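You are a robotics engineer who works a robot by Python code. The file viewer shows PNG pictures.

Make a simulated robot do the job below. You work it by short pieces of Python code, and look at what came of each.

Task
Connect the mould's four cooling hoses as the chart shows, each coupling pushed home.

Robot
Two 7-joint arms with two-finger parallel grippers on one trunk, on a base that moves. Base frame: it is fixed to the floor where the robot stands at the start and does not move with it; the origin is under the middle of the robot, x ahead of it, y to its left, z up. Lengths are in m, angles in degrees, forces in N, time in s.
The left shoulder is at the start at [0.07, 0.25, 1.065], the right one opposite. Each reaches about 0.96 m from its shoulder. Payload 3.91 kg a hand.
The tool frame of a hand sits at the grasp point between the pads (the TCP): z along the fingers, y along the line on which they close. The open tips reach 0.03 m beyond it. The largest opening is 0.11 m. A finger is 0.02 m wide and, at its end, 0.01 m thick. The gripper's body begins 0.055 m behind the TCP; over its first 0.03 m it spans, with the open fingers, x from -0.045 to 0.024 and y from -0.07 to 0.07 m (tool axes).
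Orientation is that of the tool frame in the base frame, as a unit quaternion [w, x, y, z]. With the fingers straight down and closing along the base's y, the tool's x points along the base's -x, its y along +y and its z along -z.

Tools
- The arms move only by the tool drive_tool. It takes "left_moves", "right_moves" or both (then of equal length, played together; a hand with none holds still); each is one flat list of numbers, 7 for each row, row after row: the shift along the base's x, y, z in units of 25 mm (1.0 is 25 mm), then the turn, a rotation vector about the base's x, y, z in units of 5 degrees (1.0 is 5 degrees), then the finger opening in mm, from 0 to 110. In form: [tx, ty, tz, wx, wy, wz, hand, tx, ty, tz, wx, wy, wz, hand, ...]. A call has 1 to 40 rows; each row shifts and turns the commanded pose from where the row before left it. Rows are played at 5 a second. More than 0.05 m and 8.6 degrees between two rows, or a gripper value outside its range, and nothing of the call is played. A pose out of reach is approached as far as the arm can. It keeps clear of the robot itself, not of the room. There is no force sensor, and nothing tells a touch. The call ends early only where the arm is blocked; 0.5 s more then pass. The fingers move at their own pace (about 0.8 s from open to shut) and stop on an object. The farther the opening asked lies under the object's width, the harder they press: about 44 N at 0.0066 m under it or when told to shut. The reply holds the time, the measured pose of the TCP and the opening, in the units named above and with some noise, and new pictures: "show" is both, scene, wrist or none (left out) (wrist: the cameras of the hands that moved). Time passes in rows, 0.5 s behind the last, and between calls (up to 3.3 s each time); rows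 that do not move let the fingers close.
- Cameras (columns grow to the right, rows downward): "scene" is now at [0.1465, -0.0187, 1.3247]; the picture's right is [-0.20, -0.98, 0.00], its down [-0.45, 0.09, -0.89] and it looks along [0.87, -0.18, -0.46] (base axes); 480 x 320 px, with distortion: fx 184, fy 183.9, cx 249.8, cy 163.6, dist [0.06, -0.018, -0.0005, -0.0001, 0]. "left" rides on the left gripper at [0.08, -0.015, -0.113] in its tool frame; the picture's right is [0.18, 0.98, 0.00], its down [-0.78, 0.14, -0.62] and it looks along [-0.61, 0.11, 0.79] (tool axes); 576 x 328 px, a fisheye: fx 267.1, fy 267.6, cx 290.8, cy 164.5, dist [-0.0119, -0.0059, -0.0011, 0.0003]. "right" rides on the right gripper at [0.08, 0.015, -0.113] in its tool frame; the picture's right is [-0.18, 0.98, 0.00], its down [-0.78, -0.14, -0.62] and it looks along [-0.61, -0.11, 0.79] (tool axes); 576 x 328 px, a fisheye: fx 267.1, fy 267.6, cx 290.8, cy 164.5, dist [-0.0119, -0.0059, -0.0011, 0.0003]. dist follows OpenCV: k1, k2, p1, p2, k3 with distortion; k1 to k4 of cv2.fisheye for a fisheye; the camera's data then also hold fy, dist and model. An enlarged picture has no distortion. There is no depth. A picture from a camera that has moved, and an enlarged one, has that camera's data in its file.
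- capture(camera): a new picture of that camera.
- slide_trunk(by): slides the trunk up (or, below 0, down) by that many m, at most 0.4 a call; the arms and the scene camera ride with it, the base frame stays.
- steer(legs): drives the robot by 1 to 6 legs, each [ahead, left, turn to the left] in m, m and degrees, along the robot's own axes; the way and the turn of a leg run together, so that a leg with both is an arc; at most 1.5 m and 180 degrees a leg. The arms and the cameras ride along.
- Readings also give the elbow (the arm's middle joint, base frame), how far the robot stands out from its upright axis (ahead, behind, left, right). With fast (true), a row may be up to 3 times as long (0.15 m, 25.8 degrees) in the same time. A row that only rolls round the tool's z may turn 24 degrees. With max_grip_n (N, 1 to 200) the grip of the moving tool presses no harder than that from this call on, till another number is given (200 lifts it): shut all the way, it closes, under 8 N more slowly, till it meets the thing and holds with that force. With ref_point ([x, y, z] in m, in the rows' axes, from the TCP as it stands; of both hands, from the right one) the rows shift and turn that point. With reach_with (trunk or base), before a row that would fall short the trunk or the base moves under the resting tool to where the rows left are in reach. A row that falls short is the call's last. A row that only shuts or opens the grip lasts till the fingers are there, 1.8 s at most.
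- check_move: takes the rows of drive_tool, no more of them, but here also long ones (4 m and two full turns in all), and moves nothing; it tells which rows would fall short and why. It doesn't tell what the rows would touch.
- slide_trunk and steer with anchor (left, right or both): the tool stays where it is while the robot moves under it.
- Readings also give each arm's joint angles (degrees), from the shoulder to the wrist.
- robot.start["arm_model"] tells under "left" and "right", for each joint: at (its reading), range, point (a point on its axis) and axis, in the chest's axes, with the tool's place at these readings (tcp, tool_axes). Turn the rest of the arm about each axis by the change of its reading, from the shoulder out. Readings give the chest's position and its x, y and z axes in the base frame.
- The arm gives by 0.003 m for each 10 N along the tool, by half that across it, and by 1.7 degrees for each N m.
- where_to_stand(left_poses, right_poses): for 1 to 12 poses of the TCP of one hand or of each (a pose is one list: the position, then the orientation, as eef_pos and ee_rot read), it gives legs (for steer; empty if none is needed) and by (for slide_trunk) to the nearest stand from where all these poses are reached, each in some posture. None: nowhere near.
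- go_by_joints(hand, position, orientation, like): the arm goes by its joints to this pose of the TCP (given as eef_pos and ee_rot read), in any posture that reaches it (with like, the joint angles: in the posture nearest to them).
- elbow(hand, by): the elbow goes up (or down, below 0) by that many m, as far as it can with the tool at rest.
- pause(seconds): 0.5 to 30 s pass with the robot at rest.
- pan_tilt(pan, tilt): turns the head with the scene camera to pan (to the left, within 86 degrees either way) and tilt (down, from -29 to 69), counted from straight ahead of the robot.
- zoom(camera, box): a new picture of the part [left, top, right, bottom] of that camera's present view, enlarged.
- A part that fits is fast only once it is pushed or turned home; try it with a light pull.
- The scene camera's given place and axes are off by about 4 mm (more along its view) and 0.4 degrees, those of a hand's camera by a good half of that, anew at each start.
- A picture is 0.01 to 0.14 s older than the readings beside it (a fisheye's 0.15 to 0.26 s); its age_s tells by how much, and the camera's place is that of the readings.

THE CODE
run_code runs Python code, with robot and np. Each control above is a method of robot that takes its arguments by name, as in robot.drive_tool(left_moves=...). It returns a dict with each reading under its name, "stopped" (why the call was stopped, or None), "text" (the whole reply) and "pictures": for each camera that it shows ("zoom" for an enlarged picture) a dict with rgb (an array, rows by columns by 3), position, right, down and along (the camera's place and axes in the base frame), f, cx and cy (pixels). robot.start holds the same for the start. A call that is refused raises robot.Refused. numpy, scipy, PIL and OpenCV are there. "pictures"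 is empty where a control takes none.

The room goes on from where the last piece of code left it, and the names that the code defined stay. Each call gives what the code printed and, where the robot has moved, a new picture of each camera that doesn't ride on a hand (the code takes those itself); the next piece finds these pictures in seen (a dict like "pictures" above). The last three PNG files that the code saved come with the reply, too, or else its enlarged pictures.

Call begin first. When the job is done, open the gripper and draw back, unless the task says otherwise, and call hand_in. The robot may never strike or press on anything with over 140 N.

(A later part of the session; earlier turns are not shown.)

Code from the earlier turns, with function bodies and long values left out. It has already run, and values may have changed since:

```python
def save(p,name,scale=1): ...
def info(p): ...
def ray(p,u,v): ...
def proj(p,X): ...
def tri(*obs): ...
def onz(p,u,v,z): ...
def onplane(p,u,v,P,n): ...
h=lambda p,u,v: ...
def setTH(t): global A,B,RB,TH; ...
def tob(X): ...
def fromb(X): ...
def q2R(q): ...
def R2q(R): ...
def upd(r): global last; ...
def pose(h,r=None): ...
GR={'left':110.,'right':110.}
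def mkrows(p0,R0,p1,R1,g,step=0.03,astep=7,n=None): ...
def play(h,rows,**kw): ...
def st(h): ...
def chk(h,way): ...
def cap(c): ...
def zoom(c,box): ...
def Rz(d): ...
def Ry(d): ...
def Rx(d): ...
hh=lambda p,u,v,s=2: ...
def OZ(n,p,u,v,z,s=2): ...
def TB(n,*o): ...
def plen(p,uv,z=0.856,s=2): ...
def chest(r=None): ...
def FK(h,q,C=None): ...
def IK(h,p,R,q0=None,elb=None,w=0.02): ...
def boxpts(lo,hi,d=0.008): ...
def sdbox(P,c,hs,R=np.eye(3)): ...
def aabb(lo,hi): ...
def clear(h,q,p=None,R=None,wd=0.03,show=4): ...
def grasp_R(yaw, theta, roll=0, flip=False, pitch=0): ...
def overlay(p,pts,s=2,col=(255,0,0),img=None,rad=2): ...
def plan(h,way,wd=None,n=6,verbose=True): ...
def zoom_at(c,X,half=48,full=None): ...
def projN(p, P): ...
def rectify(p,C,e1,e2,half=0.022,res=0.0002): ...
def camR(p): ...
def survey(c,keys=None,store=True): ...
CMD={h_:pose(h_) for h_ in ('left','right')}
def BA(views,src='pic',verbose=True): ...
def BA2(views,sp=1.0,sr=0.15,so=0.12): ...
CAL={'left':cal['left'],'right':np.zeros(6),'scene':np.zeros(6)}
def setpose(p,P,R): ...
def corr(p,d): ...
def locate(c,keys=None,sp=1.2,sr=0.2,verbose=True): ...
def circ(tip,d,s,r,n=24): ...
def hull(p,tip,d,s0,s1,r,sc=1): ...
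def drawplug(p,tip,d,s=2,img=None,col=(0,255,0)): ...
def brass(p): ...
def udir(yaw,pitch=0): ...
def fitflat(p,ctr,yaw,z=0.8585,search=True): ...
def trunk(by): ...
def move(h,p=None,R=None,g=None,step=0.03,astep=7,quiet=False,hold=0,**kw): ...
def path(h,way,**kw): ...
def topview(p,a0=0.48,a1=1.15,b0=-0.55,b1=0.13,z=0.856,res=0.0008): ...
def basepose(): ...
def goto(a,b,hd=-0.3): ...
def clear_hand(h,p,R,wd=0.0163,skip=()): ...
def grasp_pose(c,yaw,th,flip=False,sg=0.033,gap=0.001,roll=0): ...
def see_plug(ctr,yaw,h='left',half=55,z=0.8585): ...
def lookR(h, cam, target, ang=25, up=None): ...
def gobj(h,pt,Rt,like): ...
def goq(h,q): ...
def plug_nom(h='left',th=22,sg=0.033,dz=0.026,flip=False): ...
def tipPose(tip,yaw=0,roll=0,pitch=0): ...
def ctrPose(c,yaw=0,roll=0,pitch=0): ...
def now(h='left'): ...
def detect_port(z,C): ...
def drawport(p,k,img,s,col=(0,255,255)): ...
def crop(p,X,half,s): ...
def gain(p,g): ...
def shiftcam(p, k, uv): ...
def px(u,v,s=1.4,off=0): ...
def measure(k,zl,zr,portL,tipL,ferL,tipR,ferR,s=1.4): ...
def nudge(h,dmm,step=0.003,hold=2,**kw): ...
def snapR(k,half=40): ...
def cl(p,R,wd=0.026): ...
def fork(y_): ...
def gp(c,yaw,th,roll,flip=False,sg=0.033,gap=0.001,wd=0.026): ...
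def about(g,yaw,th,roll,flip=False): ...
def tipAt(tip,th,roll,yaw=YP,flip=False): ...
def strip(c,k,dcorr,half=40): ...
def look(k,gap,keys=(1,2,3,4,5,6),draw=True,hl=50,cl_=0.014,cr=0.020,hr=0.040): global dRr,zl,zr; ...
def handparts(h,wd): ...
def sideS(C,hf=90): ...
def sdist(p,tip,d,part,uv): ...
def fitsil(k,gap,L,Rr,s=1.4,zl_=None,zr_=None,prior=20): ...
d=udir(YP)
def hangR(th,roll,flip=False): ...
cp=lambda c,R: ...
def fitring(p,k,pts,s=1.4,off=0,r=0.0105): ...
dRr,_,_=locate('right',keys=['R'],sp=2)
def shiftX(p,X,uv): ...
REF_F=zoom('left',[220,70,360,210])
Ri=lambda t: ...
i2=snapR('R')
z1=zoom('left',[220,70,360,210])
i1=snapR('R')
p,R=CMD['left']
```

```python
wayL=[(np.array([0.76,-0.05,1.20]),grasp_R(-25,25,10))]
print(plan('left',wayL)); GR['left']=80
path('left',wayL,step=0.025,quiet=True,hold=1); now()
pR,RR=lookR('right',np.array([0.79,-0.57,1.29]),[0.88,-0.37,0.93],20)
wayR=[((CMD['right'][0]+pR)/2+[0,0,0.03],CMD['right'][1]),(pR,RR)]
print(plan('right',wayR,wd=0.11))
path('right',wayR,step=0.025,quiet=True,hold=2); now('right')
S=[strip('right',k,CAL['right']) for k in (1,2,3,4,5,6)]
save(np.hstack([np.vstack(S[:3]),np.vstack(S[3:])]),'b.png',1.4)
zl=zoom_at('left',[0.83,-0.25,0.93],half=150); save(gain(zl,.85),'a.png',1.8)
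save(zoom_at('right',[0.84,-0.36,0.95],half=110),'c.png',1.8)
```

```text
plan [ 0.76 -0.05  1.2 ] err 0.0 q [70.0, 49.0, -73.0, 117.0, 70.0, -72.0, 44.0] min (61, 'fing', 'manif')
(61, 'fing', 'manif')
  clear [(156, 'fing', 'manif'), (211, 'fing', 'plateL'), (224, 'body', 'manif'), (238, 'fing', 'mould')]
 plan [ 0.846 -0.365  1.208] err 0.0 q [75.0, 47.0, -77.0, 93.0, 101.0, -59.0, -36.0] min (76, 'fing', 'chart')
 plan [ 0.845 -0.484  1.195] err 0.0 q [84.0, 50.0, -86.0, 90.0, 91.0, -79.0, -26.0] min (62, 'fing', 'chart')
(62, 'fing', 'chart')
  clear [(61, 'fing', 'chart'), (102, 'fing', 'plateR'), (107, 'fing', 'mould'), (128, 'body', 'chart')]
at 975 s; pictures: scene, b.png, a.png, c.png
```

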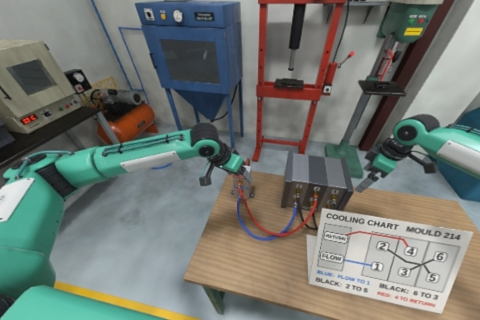

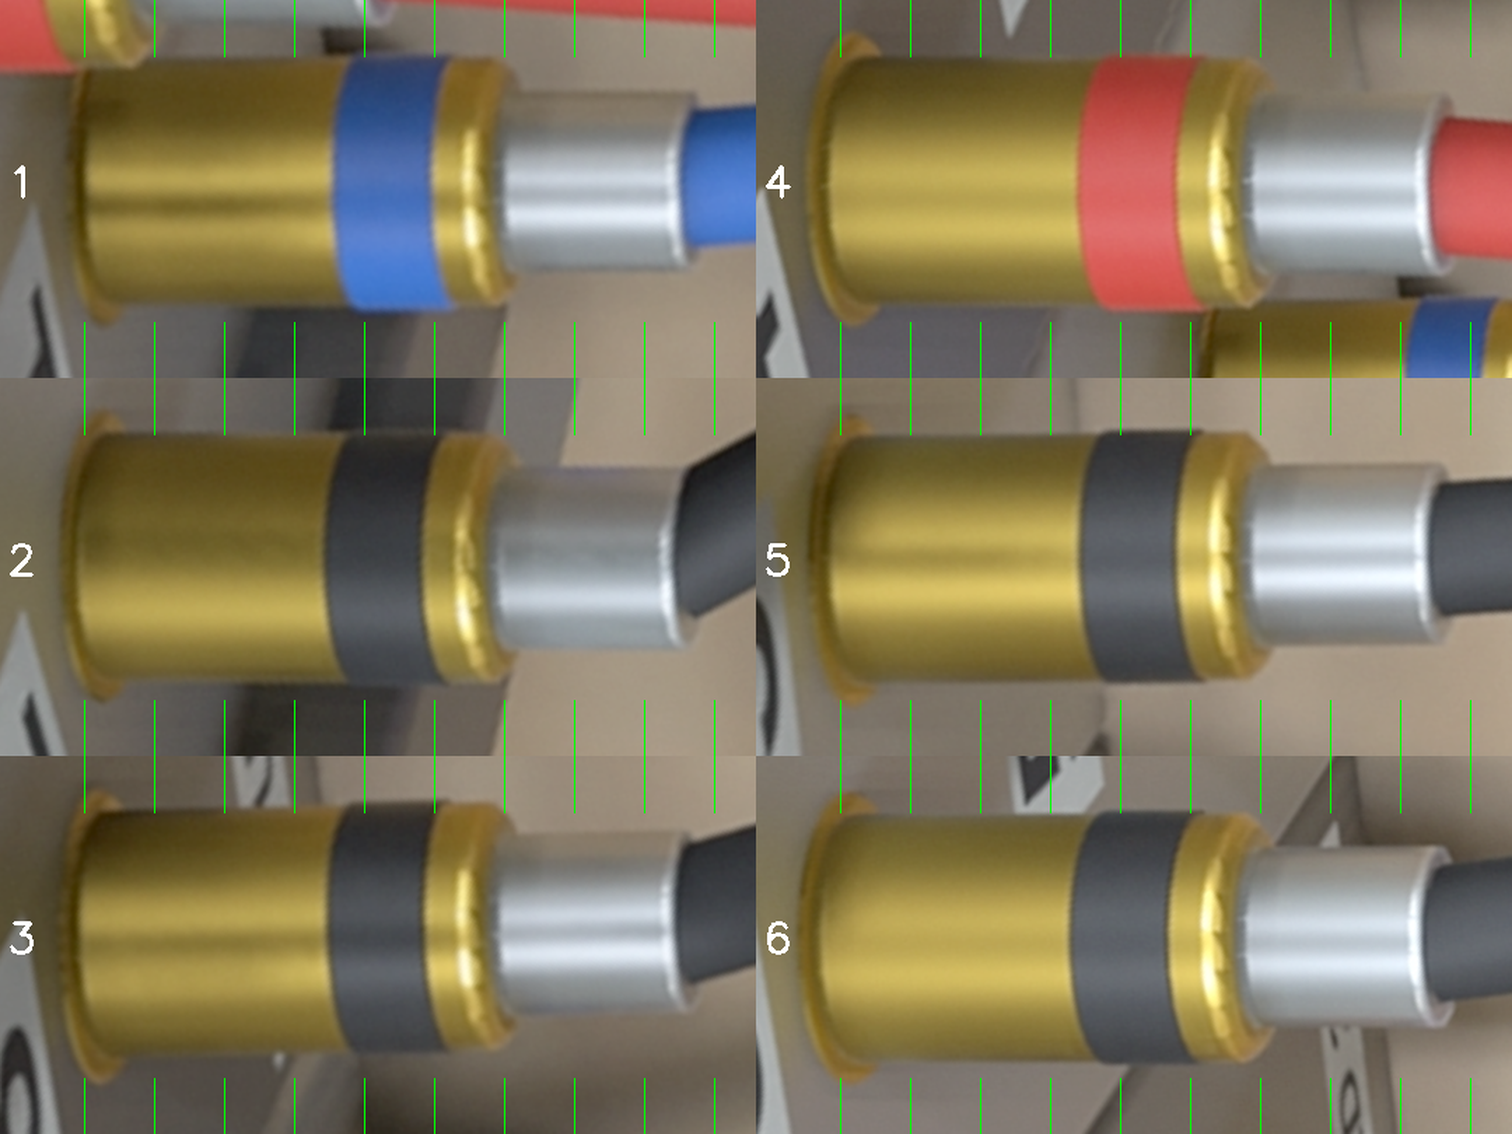

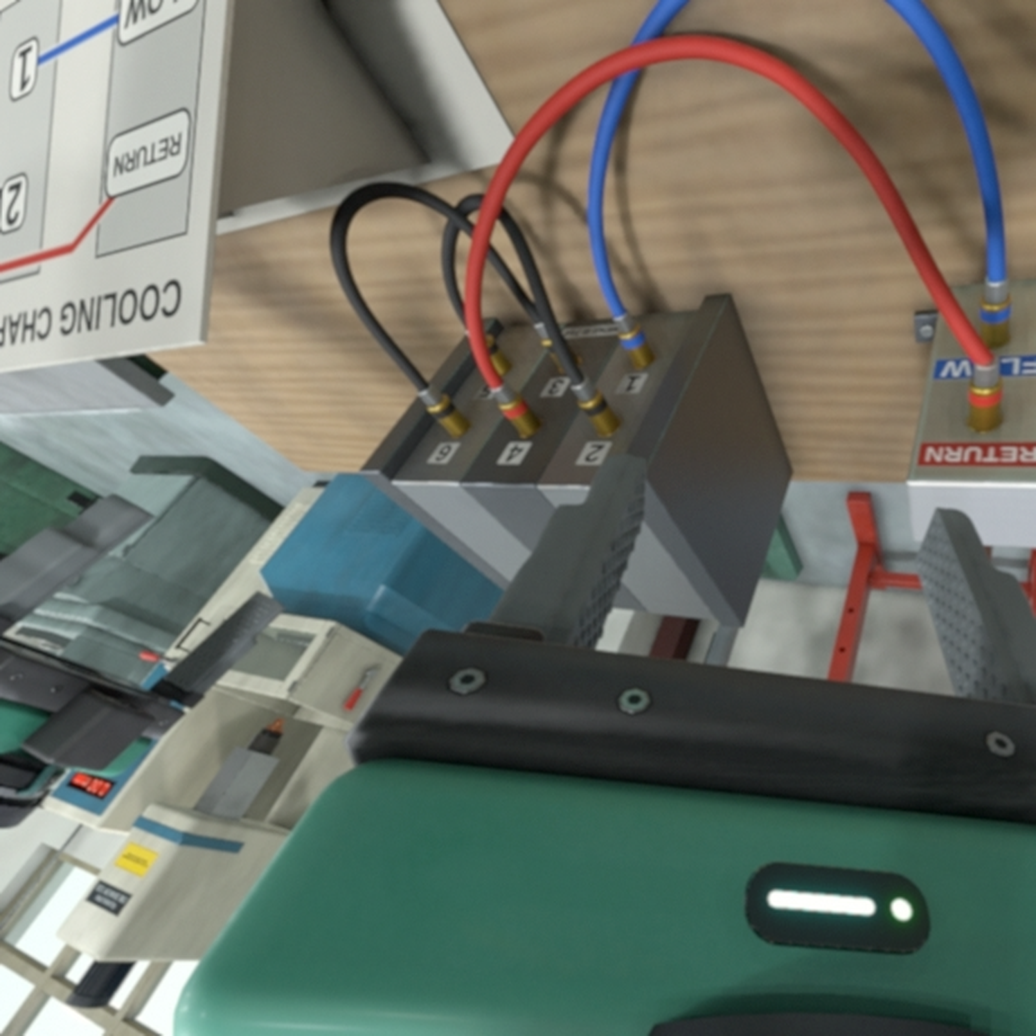

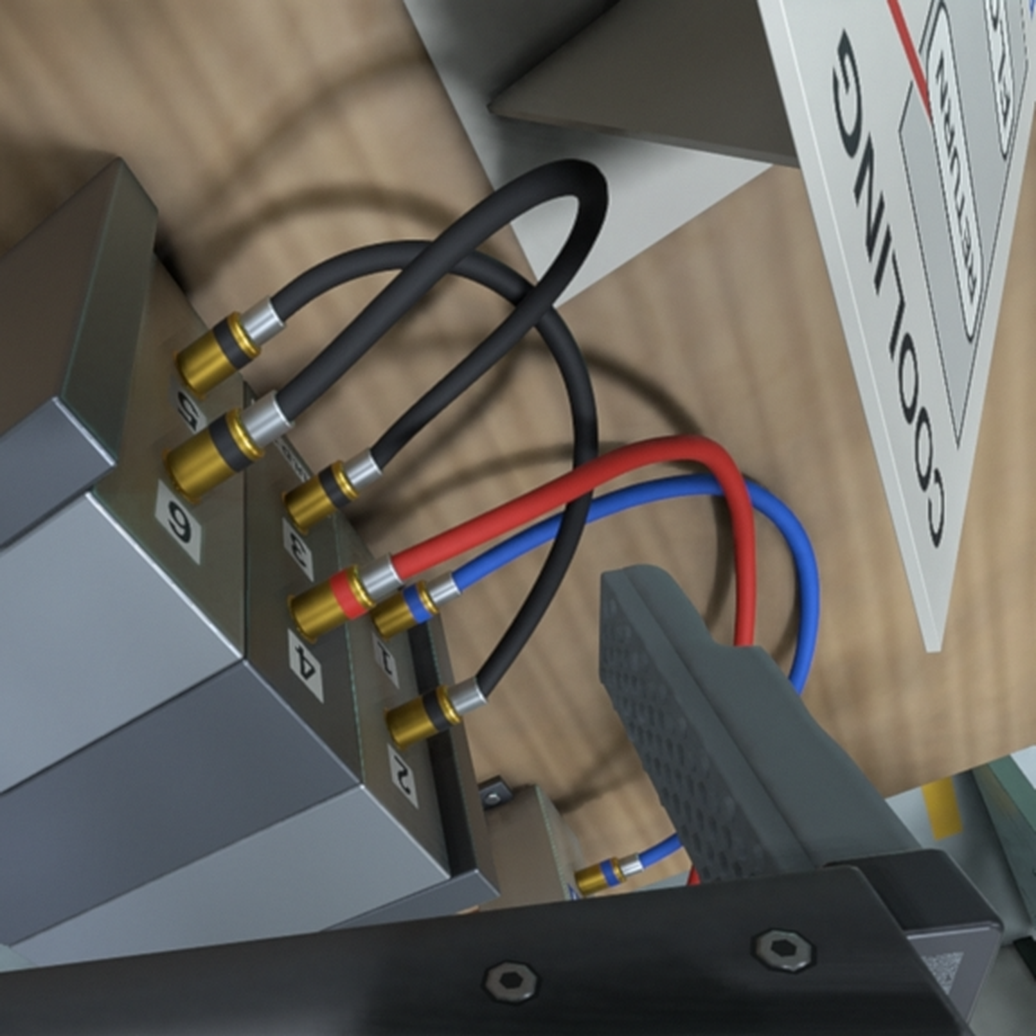

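```python
p,R=CMD['right']; wayR=[(p+[-0.02,0,0.12],R),(p+[-0.15,-0.05,0.14],R)]
p,R=CMD['left']; wayL=[(p+[-0.08,0.10,0.10],R)]
print(plan('right',wayR,wd=0.11),plan('left',wayL,wd=0.08))
path('right',wayR,step=0.025,quiet=True); path('left',wayL,step=0.025,quiet=True)
upd(robot.pause(seconds=2)); now('left'); now('right'); st('left'); st('right')
save(zoom('scene',[205,135,385,255]),'a.png',2.2); save(zoom('scene',[290,195,480,320]),'b.png',1.6)
```

```text
plan [ 0.825 -0.484  1.315] err 0.0 q [94.0, 51.0, -82.0, 93.0, 98.0, -90.0, -23.0] min (77, 'fing', 'chart')
 plan [ 0.695 -0.534  1.335] err 0.0 q [96.0, 69.0, -80.0, 115.0, 103.0, -93.0, -19.0] min (168, 'fing', 'chart')
 plan [0.68 0.05 1.3 ] err 0.0 q [77.0, 68.0, -64.0, 130.0, 88.0, -78.0, 38.0] min (178, 'fing', 'manif')
(77, 'fing', 'chart') (178, 'fing', 'manif')
  clear [(289, 'fing', 'manif'), (360, 'body', 'manif'), (372, 'fing', 'plateL'), (382, 'fing', 'chart')]
  clear [(183, 'fing', 'chart'), (263, 'body', 'chart'), (276, 'fing', 'guss'), (282, 'fing', 'plateR')]
left p [0.6822 0.0494 1.2973] x [-0.852  0.316 -0.418] y [ 0.415  0.893 -0.172] z [ 0.319 -0.32  -0.892] w 0.0801 q [75.0, 68.0, -64.0, 130.0, 86.0, -77.0, 38.0] elb [0.424 0.416 1.384]
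right p [ 0.6925 -0.5336  1.333 ] x [-0.402 -0.895 -0.196] y [-0.912  0.41  -0.001] z [ 0.081  0.178 -0.981] w 0.1099 q [96.0, 70.0, -80.0, 117.0, 102.0, -92.0, -18.0] elb [ 0.414 -0.819  1.44 ]
at 983 s; pictures: scene, a.png, b.png
```

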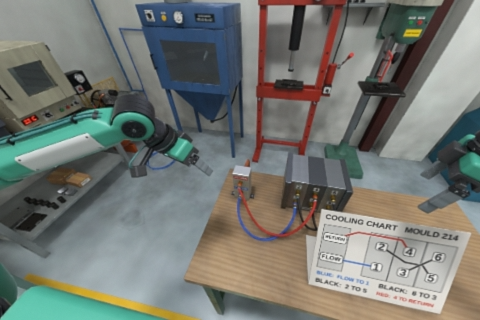

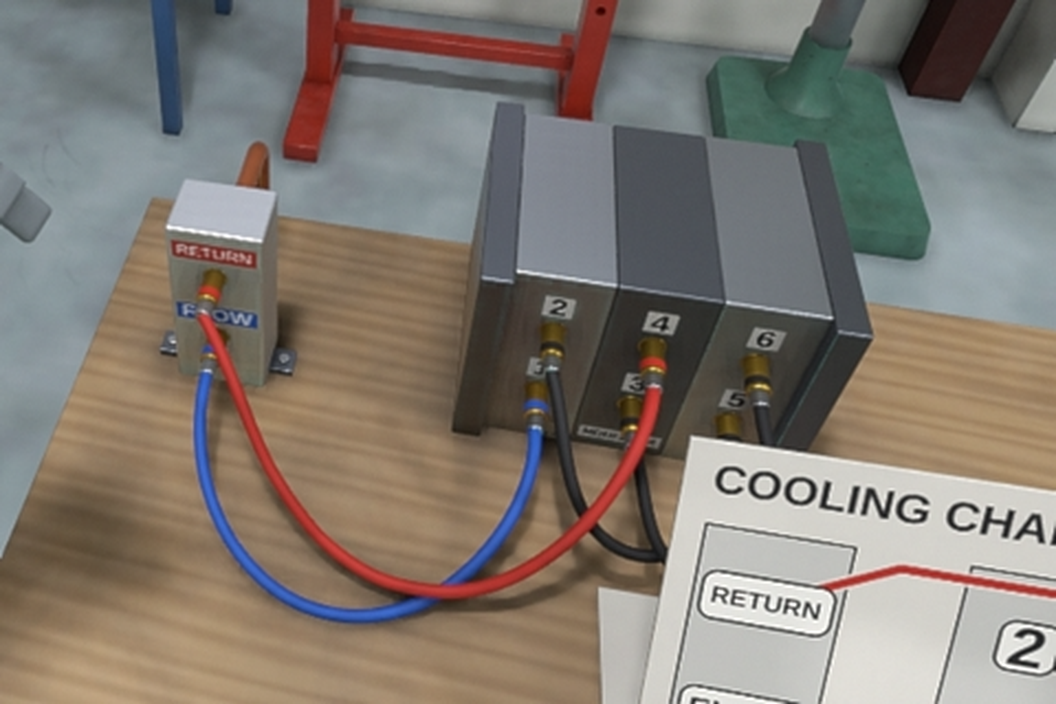

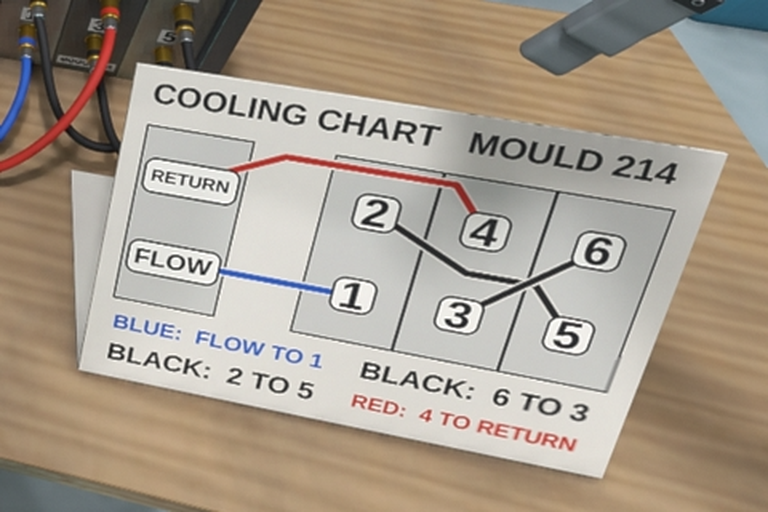

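Request:
hand_in()

```text
Handed in.
```

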